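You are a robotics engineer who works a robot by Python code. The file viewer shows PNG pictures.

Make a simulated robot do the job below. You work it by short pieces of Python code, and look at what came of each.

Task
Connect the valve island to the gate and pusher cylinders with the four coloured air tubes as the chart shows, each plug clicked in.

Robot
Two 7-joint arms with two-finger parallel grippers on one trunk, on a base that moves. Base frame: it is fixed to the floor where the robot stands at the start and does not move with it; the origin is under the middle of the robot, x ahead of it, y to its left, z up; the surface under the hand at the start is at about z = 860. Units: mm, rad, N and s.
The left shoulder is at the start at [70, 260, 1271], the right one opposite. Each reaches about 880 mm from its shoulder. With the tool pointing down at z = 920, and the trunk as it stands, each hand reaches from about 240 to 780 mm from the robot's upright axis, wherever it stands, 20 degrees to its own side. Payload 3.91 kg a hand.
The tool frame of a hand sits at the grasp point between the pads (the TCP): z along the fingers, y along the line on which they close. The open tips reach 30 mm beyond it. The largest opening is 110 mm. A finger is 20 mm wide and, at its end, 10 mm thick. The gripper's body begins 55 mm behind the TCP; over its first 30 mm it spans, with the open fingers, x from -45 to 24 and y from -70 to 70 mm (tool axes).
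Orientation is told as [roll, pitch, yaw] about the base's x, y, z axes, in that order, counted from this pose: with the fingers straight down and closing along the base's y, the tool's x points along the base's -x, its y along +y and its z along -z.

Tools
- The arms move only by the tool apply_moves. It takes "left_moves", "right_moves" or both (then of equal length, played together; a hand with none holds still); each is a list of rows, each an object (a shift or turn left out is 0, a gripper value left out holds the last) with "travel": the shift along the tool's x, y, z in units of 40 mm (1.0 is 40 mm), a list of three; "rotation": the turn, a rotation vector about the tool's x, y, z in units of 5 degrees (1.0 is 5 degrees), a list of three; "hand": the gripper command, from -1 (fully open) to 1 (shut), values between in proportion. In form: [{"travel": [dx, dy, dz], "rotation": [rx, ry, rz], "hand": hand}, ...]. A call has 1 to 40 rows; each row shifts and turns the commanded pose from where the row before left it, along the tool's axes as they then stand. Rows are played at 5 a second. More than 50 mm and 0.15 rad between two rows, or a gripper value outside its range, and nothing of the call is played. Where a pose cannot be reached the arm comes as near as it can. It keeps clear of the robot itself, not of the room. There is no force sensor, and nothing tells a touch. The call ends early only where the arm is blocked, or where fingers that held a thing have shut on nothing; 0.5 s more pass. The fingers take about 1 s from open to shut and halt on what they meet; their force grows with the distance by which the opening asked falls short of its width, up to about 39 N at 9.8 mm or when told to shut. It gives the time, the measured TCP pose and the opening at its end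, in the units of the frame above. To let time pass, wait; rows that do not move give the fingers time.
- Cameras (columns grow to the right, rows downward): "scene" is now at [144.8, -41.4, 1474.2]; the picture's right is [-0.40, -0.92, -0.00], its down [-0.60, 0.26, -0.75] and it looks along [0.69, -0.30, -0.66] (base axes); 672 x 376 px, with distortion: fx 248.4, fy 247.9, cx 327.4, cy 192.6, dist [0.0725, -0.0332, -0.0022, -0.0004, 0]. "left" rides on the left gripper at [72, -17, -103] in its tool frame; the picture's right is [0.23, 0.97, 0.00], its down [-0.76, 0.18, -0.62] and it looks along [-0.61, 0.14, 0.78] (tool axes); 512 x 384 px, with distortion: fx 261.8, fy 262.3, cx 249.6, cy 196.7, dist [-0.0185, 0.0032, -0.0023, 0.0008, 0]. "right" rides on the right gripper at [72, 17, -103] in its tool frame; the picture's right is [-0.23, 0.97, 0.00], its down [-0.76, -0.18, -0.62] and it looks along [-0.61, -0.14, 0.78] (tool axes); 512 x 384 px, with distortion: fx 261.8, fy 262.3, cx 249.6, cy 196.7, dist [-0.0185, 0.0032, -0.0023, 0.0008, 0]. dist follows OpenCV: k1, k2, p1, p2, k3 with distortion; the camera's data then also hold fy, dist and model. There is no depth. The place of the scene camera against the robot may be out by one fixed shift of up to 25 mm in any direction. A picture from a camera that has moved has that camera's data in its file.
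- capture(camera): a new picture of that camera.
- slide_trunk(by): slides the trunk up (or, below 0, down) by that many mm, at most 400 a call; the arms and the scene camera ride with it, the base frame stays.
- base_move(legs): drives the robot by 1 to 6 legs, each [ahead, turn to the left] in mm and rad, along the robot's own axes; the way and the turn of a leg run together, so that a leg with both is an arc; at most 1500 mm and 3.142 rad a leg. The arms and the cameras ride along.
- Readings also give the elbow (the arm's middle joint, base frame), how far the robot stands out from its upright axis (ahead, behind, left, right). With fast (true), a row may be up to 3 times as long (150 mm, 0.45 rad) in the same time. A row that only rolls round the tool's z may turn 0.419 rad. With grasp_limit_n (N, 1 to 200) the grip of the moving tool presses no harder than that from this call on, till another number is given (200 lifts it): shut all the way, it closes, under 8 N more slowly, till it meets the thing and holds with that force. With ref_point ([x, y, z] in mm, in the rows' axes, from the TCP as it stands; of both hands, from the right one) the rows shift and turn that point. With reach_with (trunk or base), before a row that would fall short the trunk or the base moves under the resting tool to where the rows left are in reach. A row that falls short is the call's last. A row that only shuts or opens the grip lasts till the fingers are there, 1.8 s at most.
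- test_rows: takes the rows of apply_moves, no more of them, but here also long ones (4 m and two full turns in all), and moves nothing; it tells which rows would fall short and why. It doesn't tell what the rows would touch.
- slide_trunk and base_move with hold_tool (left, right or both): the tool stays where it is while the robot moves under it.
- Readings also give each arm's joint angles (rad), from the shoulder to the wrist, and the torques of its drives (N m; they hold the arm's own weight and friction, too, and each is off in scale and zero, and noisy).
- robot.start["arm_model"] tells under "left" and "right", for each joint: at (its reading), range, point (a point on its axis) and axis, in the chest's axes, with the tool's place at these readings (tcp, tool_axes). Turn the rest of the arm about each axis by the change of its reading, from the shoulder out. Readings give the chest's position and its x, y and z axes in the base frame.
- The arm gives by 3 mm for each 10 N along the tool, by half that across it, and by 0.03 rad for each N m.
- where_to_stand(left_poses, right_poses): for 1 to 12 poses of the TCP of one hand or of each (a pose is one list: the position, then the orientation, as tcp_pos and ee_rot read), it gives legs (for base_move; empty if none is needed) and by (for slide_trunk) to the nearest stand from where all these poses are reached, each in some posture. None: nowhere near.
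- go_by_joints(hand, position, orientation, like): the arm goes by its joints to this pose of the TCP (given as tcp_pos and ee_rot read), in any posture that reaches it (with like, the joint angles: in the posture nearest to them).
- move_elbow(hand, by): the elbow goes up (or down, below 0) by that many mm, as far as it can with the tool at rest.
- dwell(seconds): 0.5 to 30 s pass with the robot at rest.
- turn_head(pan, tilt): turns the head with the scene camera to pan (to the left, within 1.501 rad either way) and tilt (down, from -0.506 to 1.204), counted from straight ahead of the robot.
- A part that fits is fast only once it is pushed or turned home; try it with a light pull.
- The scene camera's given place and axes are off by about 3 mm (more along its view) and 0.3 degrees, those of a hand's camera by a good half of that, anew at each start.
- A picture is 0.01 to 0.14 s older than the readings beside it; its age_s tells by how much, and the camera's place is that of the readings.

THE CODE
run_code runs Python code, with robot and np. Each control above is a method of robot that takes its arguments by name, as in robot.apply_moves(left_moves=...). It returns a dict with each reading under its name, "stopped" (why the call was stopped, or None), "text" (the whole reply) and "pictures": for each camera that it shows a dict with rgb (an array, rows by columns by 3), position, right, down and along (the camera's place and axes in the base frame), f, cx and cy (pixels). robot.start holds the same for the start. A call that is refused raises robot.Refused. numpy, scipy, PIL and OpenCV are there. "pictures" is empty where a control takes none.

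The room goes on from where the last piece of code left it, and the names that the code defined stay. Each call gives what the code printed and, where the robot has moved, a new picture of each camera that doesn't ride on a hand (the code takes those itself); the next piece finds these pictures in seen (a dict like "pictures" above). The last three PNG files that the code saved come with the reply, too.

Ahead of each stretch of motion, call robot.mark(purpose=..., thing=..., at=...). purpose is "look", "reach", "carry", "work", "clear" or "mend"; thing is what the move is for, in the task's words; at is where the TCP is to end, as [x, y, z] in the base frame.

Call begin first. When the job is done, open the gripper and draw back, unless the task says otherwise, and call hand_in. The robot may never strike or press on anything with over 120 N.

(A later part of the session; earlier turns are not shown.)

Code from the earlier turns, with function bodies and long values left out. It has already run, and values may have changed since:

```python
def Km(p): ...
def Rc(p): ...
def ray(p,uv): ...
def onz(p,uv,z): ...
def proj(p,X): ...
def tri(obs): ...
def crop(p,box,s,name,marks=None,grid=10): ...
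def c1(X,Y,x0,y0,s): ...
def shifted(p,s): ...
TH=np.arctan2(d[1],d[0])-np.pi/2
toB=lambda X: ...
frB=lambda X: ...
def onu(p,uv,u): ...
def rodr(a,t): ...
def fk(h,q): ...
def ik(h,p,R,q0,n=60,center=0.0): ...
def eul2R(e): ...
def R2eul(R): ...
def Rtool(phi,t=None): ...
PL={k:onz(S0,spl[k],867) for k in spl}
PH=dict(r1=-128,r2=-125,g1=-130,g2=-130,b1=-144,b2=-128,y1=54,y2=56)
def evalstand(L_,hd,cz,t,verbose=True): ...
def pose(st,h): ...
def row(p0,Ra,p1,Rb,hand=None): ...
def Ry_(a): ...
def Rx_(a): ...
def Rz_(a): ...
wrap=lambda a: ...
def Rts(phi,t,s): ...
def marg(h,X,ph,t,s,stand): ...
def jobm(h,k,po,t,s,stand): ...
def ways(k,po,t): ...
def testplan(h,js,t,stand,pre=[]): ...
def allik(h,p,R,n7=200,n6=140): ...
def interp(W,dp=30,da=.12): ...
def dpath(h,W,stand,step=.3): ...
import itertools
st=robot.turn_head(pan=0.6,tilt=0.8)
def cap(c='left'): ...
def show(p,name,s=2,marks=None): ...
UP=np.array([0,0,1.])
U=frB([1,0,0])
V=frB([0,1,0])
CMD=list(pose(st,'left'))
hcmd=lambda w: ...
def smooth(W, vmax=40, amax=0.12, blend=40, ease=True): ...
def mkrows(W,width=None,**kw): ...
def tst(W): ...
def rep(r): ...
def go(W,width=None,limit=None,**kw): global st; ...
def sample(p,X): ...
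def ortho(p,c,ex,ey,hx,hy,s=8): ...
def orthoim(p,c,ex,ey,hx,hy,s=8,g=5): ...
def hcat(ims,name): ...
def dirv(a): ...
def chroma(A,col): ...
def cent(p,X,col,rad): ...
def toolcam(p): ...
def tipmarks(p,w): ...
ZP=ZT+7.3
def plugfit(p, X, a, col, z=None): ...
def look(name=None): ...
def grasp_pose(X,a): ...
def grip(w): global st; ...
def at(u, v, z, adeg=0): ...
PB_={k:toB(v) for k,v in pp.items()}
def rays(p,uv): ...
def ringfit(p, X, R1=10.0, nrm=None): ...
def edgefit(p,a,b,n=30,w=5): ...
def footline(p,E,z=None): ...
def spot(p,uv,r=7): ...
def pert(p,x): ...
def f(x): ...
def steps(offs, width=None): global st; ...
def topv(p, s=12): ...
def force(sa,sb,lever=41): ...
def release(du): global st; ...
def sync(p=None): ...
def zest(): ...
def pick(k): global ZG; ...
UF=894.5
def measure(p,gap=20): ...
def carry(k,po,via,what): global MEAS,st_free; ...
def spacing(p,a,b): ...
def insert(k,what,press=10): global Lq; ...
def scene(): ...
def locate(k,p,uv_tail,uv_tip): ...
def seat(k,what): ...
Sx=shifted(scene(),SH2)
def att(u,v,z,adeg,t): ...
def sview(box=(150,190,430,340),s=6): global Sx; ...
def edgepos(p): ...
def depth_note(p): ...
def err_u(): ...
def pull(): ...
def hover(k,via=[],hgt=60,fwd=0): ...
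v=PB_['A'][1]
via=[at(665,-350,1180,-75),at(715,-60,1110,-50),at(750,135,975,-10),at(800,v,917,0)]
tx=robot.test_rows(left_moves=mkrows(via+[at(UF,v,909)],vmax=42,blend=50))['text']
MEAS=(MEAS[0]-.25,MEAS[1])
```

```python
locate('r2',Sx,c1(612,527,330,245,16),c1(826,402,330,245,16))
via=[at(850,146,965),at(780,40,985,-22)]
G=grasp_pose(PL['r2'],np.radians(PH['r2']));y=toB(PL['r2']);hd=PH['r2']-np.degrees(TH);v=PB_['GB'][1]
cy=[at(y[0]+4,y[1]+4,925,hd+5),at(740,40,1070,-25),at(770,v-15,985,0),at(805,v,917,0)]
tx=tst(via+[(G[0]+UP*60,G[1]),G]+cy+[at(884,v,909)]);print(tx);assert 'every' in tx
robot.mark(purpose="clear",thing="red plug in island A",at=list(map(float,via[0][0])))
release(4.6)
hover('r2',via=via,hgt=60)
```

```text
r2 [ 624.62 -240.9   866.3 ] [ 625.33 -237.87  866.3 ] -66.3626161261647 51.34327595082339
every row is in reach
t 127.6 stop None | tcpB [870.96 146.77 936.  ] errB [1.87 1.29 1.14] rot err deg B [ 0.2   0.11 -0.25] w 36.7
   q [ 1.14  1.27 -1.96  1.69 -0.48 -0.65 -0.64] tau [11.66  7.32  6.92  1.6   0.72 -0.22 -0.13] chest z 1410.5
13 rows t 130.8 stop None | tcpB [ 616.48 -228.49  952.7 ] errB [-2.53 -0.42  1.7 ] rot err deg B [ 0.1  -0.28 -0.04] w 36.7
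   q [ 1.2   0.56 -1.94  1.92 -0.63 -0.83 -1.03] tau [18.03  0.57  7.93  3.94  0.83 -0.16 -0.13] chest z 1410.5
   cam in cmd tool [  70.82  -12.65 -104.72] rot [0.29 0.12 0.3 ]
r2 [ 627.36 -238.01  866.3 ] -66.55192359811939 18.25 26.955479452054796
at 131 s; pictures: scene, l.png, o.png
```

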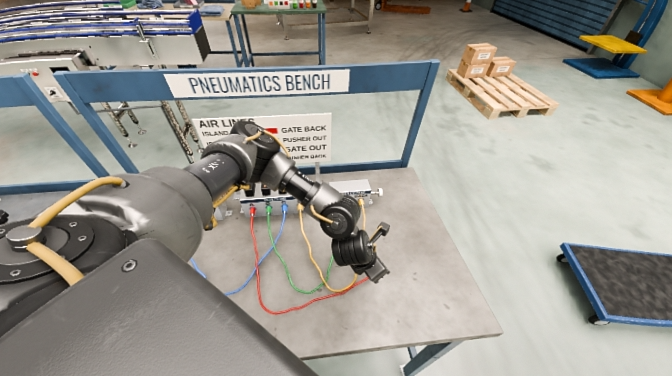

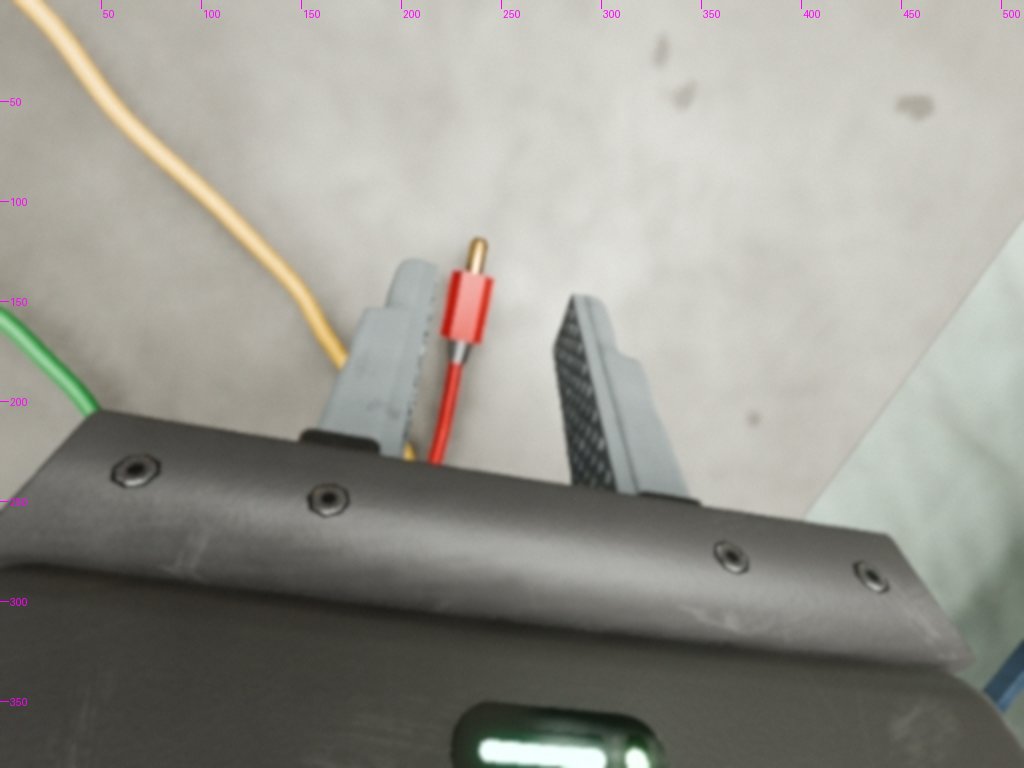

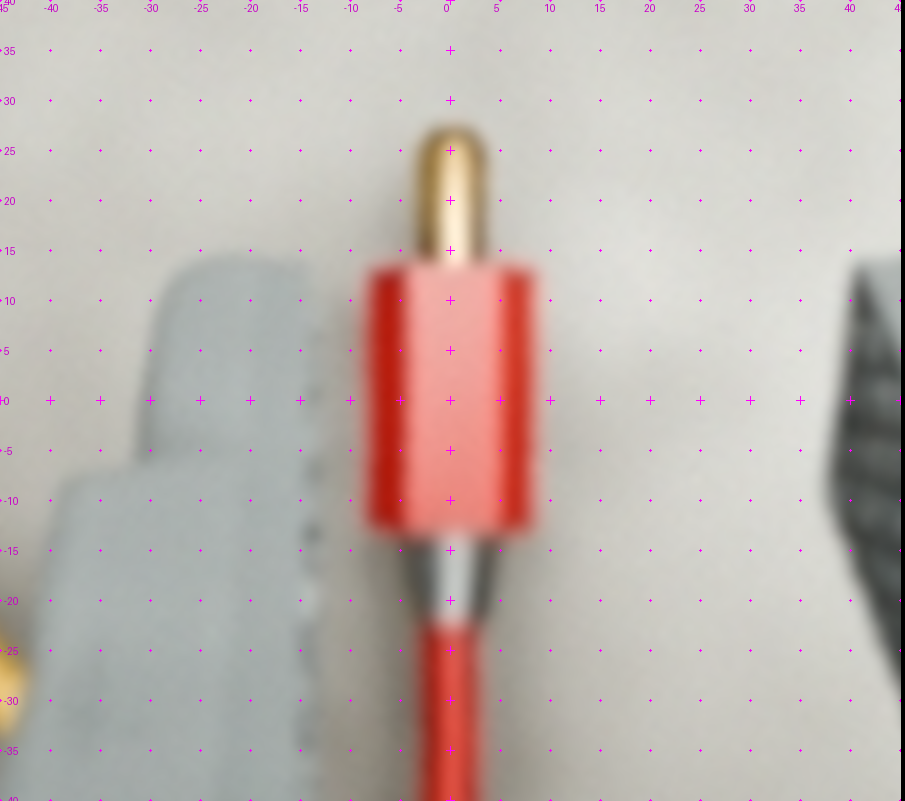

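```python
PL['r2']=PL['r2']-dirv(np.radians(PH['r2']))*.5
Lp=pick('r2')
assert 13<st['left_grip_width']<17
carry('r2','GB',cy,'gate cylinder BACK')
sview((150,190,430,340))
```

```text
4 rows t 131.9 stop None | tcpB [ 623.8  -224.26  891.2 ] errB [1.93 1.09 0.2 ] rot err deg B [ 0.13  0.22 -0.28] w 36.7
   q [ 1.09  0.55 -1.99  1.75 -0.39 -0.77 -1.25] tau [17.58  1.19  6.99  3.89  0.99 -0.13 -0.14] chest z 1411.5
t 133.1 stop None | tcpB [ 623.76 -224.17  891.1 ] errB [1.89 1.18 0.1 ] rot err deg B [ 0.13  0.22 -0.28] w 15.4
   q [ 1.09  0.55 -1.99  1.75 -0.39 -0.77 -1.25] tau [18.    0.77  7.38  3.85  0.89 -0.03 -0.09] chest z 1411.4
   cam in cmd tool [  72.17  -18.76 -101.75] rot [-0.23 -0.22  0.26]
[891.1  889.96 891.  ]
20 rows t 137.6 stop None | tcpB [831.14 295.74 932.3 ] errB [-1.36  2.11 -1.2 ] rot err deg B [-0.15  0.03  0.14] w 15.4
   q [ 1.06  1.54 -2.16  1.7  -0.06 -0.48 -0.9 ] tau [ 4.78  9.4   5.08  0.54  0.85 -0.15 -0.03] chest z 1411.5
   cam in cmd tool [  69.7   -18.82 -103.4 ] rot [-0.1  -0.19 -0.09]
[932.3  932.68 933.5 ] want 933.5882032089985
port x 3.38 y 30.92 width 18.81 | stem x -0.62 width 6.50 tip 7.38
(np.float64(4.002532847870825), np.float64(23.54959236979579)) [830.95 295.   932.68] [-0.09  0.07  0.06]
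at 138 s; pictures: scene, l.png, o.png, a.png
```

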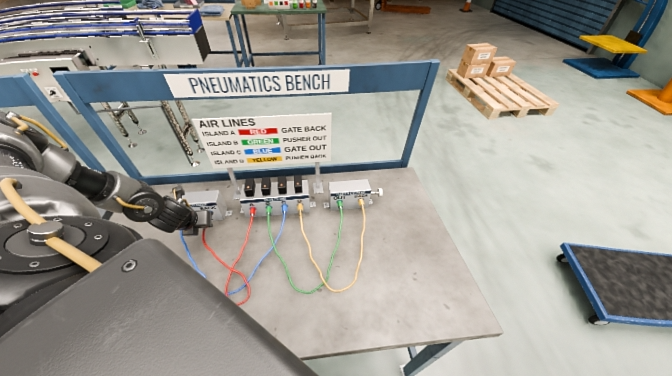

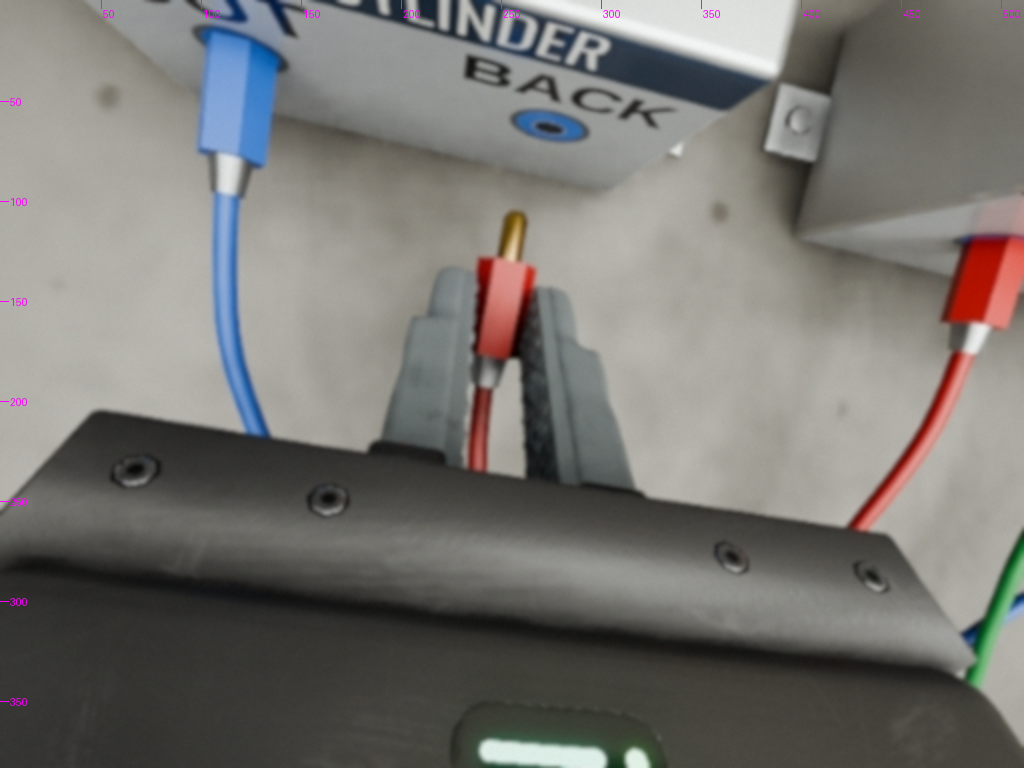

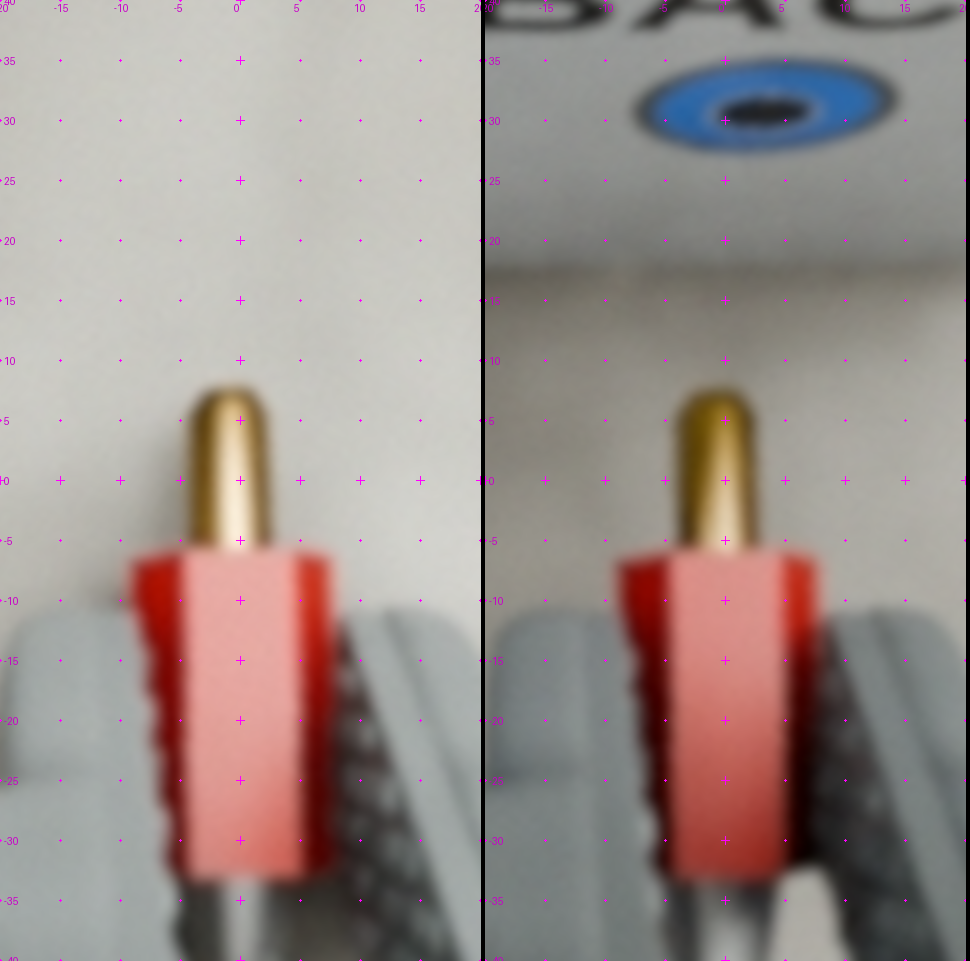

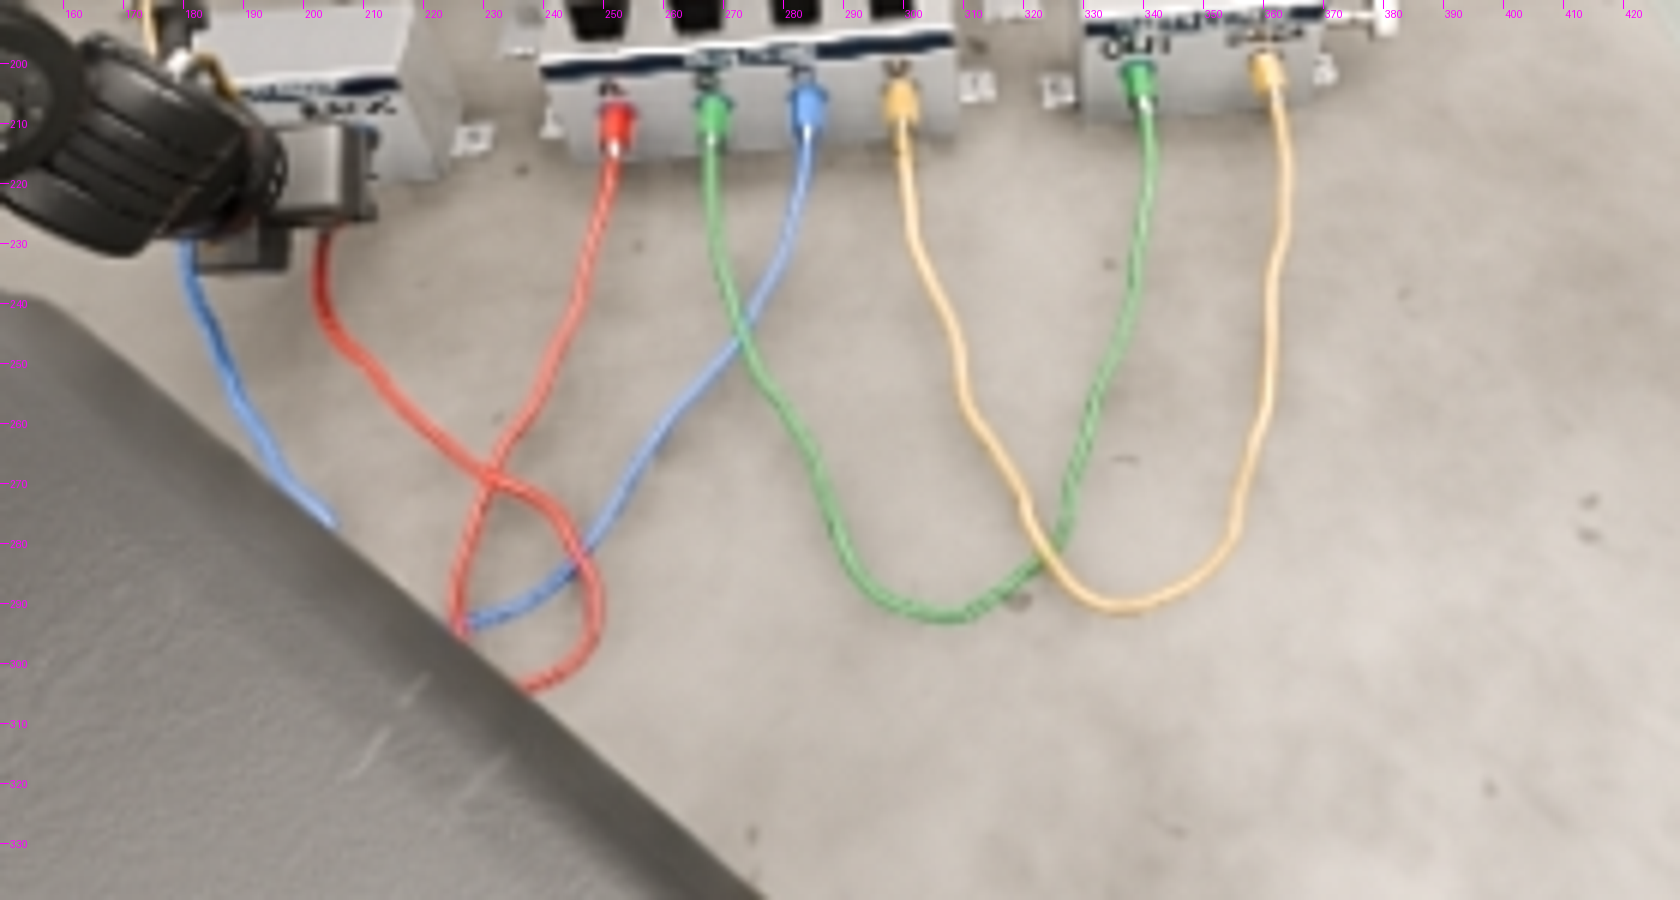

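```python
seat('r2','gate cylinder BACK')
```

```text
dv,dz -4.002532847870825 0.9113371933692633
t 139.8 stop None | tcpB [868.88 293.77 934.  ] errB [-9.62  2.78 -0.09] rot err deg B [ 0.24  0.93 -0.09] w 15.4
   q [ 1.09  1.48 -2.11  1.57 -0.18 -0.38 -0.87] tau [14.36  9.3  12.81 -5.23  4.06 -2.36 -0.16] chest z 1411.3
   cam in cmd tool [  65.24  -18.81 -107.07] rot [ 0.08 -1.08  0.14]
(array([17.28, -0.67,  2.67]), array([ 1.97, -0.35,  0.78, -0.3 , -0.48,  0.04, -0.11]))
t 140.8 stop None | tcpB [868.74 292.84 934.1 ] errB [5.27 1.85 0.51] rot err deg B [ 0.1  -0.38  0.34] w 15.4
   q [ 1.07  1.49 -2.11  1.6  -0.14 -0.42 -0.87] tau [ 5.38  6.61  5.04  2.92  0.64  1.04 -0.09] chest z 1411.0
   cam in cmd tool [  74.9   -19.03 -100.24] rot [ 0.26  0.43 -0.12]
   F [-2.58 -3.68 -1.85]
   edge 1.375 pitch 1.15 face 1.92
   edge 3.375 pitch -0.36 face 1.94
at 141 s; pictures: scene, o.png
```

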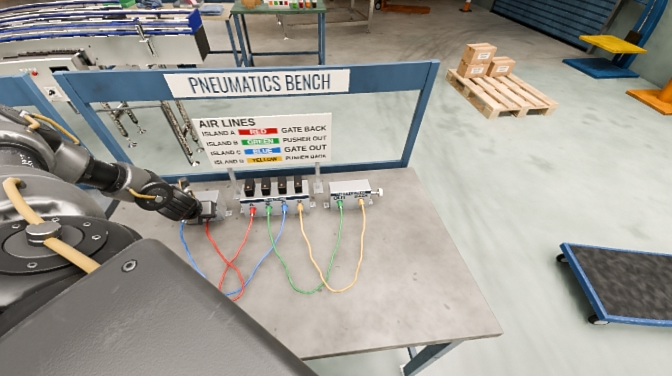

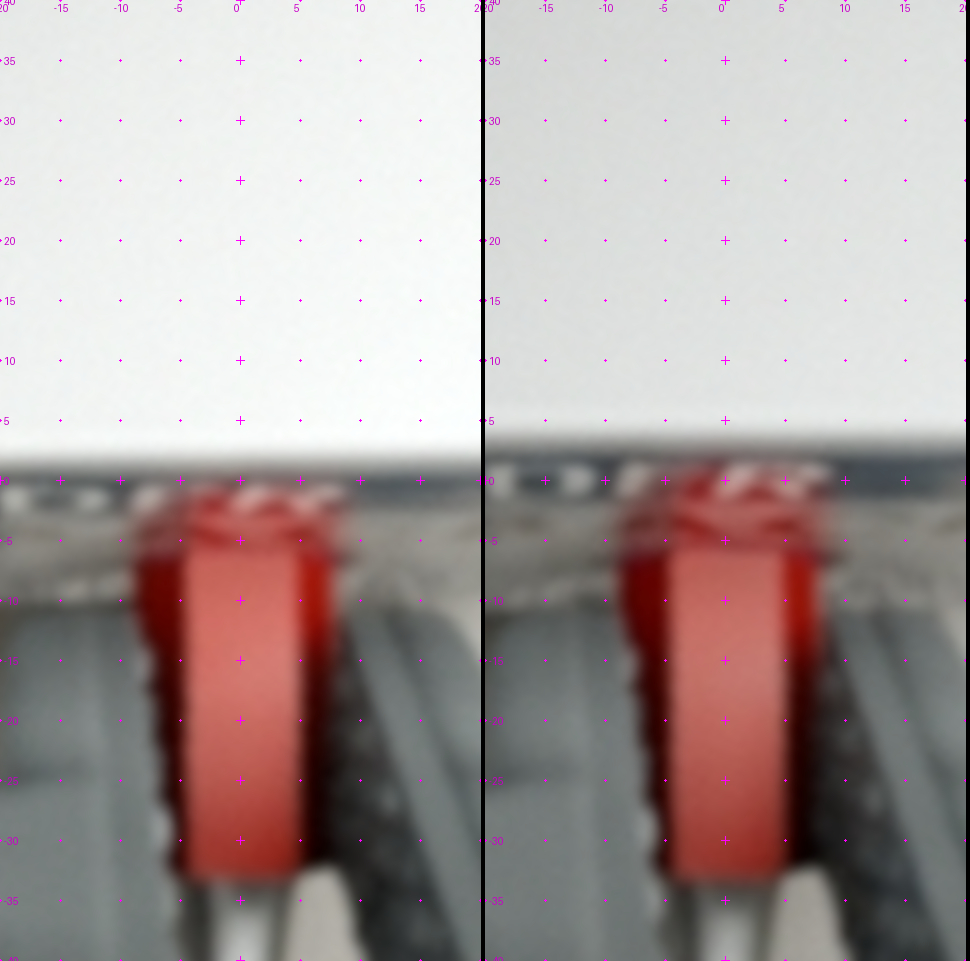

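```python
Wend=[at(850,293,965),at(795,80,1105,-15)]
print(tst(Wend))
robot.mark(purpose="clear",thing="red plug in gate cylinder BACK",at=list(map(float,Wend[-1][0])))
release(5)
rows=mkrows(Wend,vmax=45,blend=40)
for r_ in rows[5:]: r_['hand']=-1.0
assert 'every' in robot.test_rows(left_moves=rows)['text']
st=robot.apply_moves(left_moves=rows);CMD[:]=Wend[-1];rep(st)
p=look('l.png')
hcat([orthoim(p,frB([885,PB_[k][1],909.5]),-V,U,18,32,6,100) for k in('GO','GB','A','B','C','D','PO','PB')],'o.png')
sview((150,100,410,320))
```

```text
every row is in reach
t 141.9 stop None | tcpB [868.91 291.94 934.1 ] errB [0.44 0.94 0.51] rot err deg B [ 0.09 -0.04  0.29] w 36.4
   q [ 1.08  1.49 -2.1   1.59 -0.16 -0.41 -0.87] tau [ 6.14  9.84  5.73  0.29  0.86 -0.14 -0.12] chest z 1411.7
t 144.4 stop None | tcpB [ 782.53   83.54 1129.1 ] errB [ 1.05 -0.08 -0.4 ] rot err deg B [-0.26 -0.19  0.28] w 109.7
   q [ 1.49  1.41 -1.67  2.34 -1.34 -0.65 -0.23] tau [ 9.58  0.43  8.02  1.05  0.11 -0.36 -0.02] chest z 1411.3
   cam in cmd tool [  72.11  -17.35 -102.24] rot [ 0.07  0.13 -0.41]
at 144 s; pictures: scene, l.png, o.png, a.png
```

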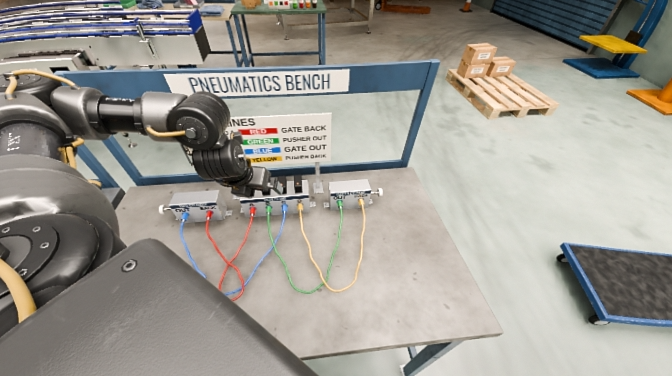

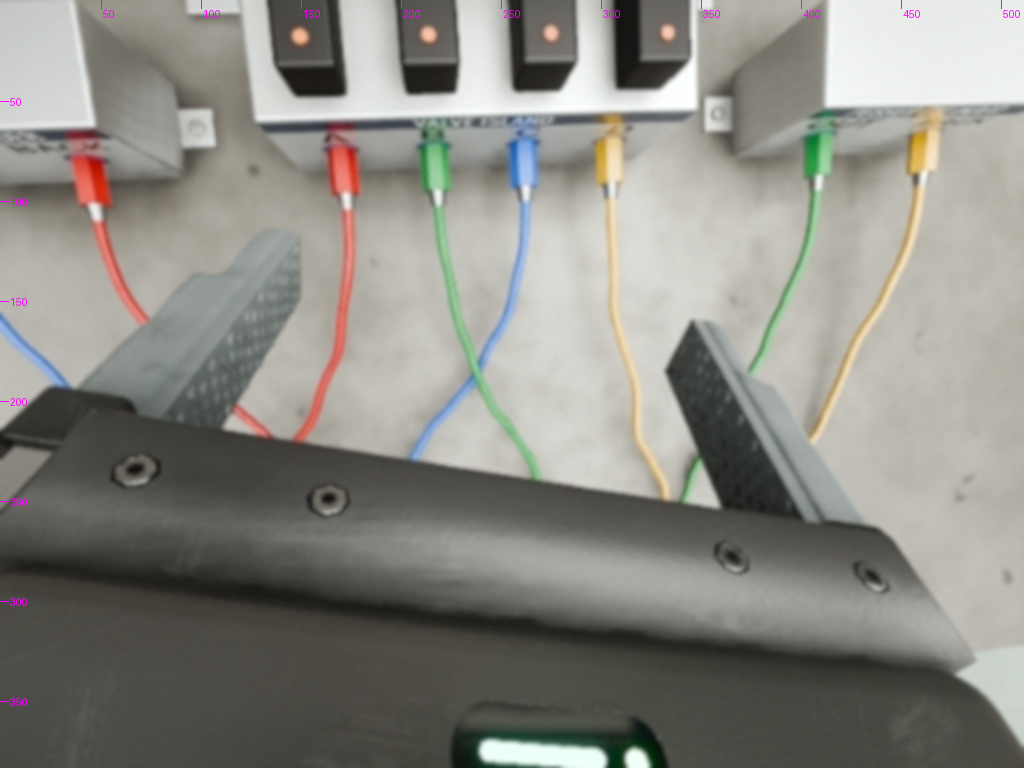

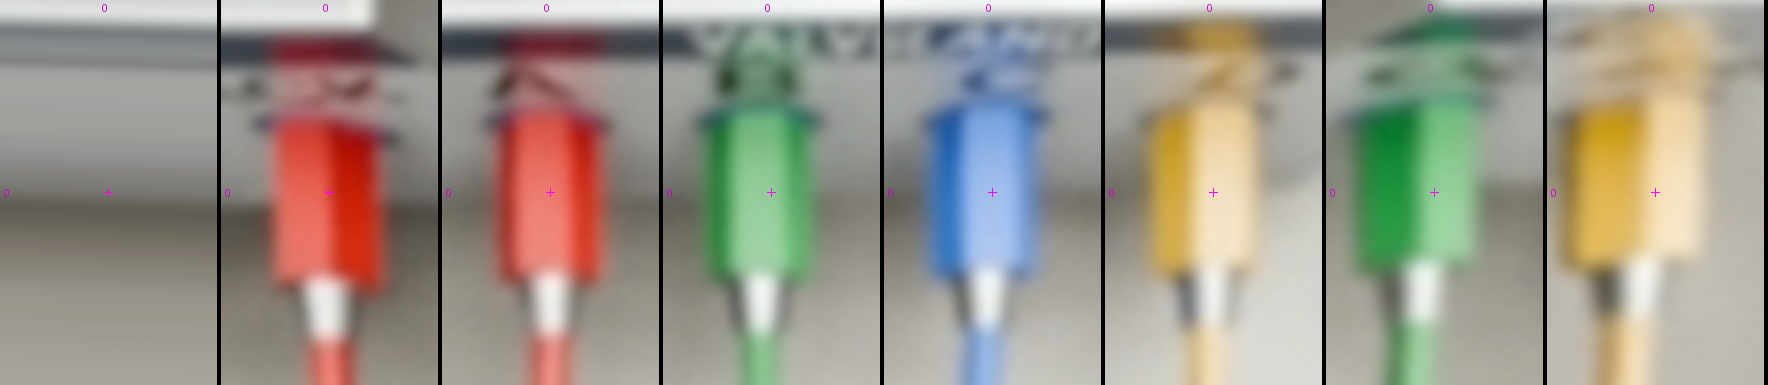

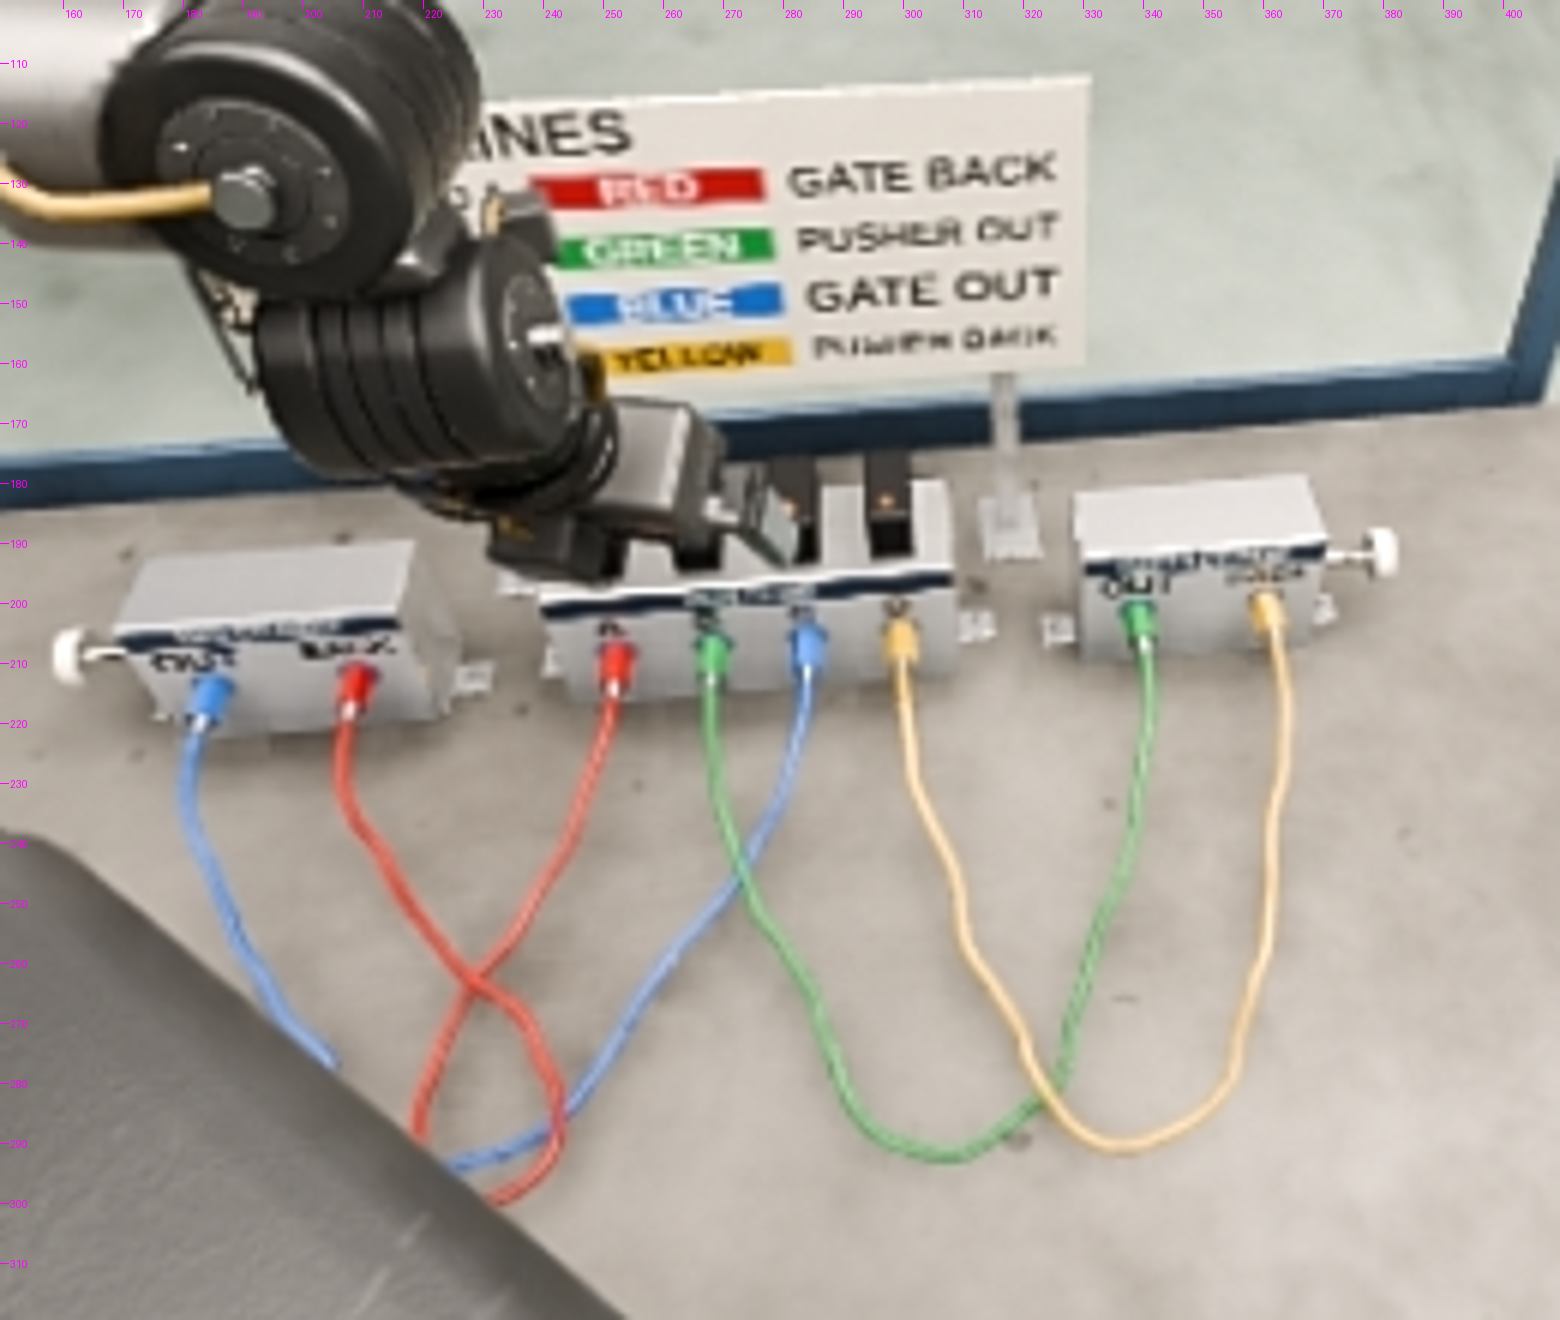

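Request:
hand_in()

```text
Handed in.
```

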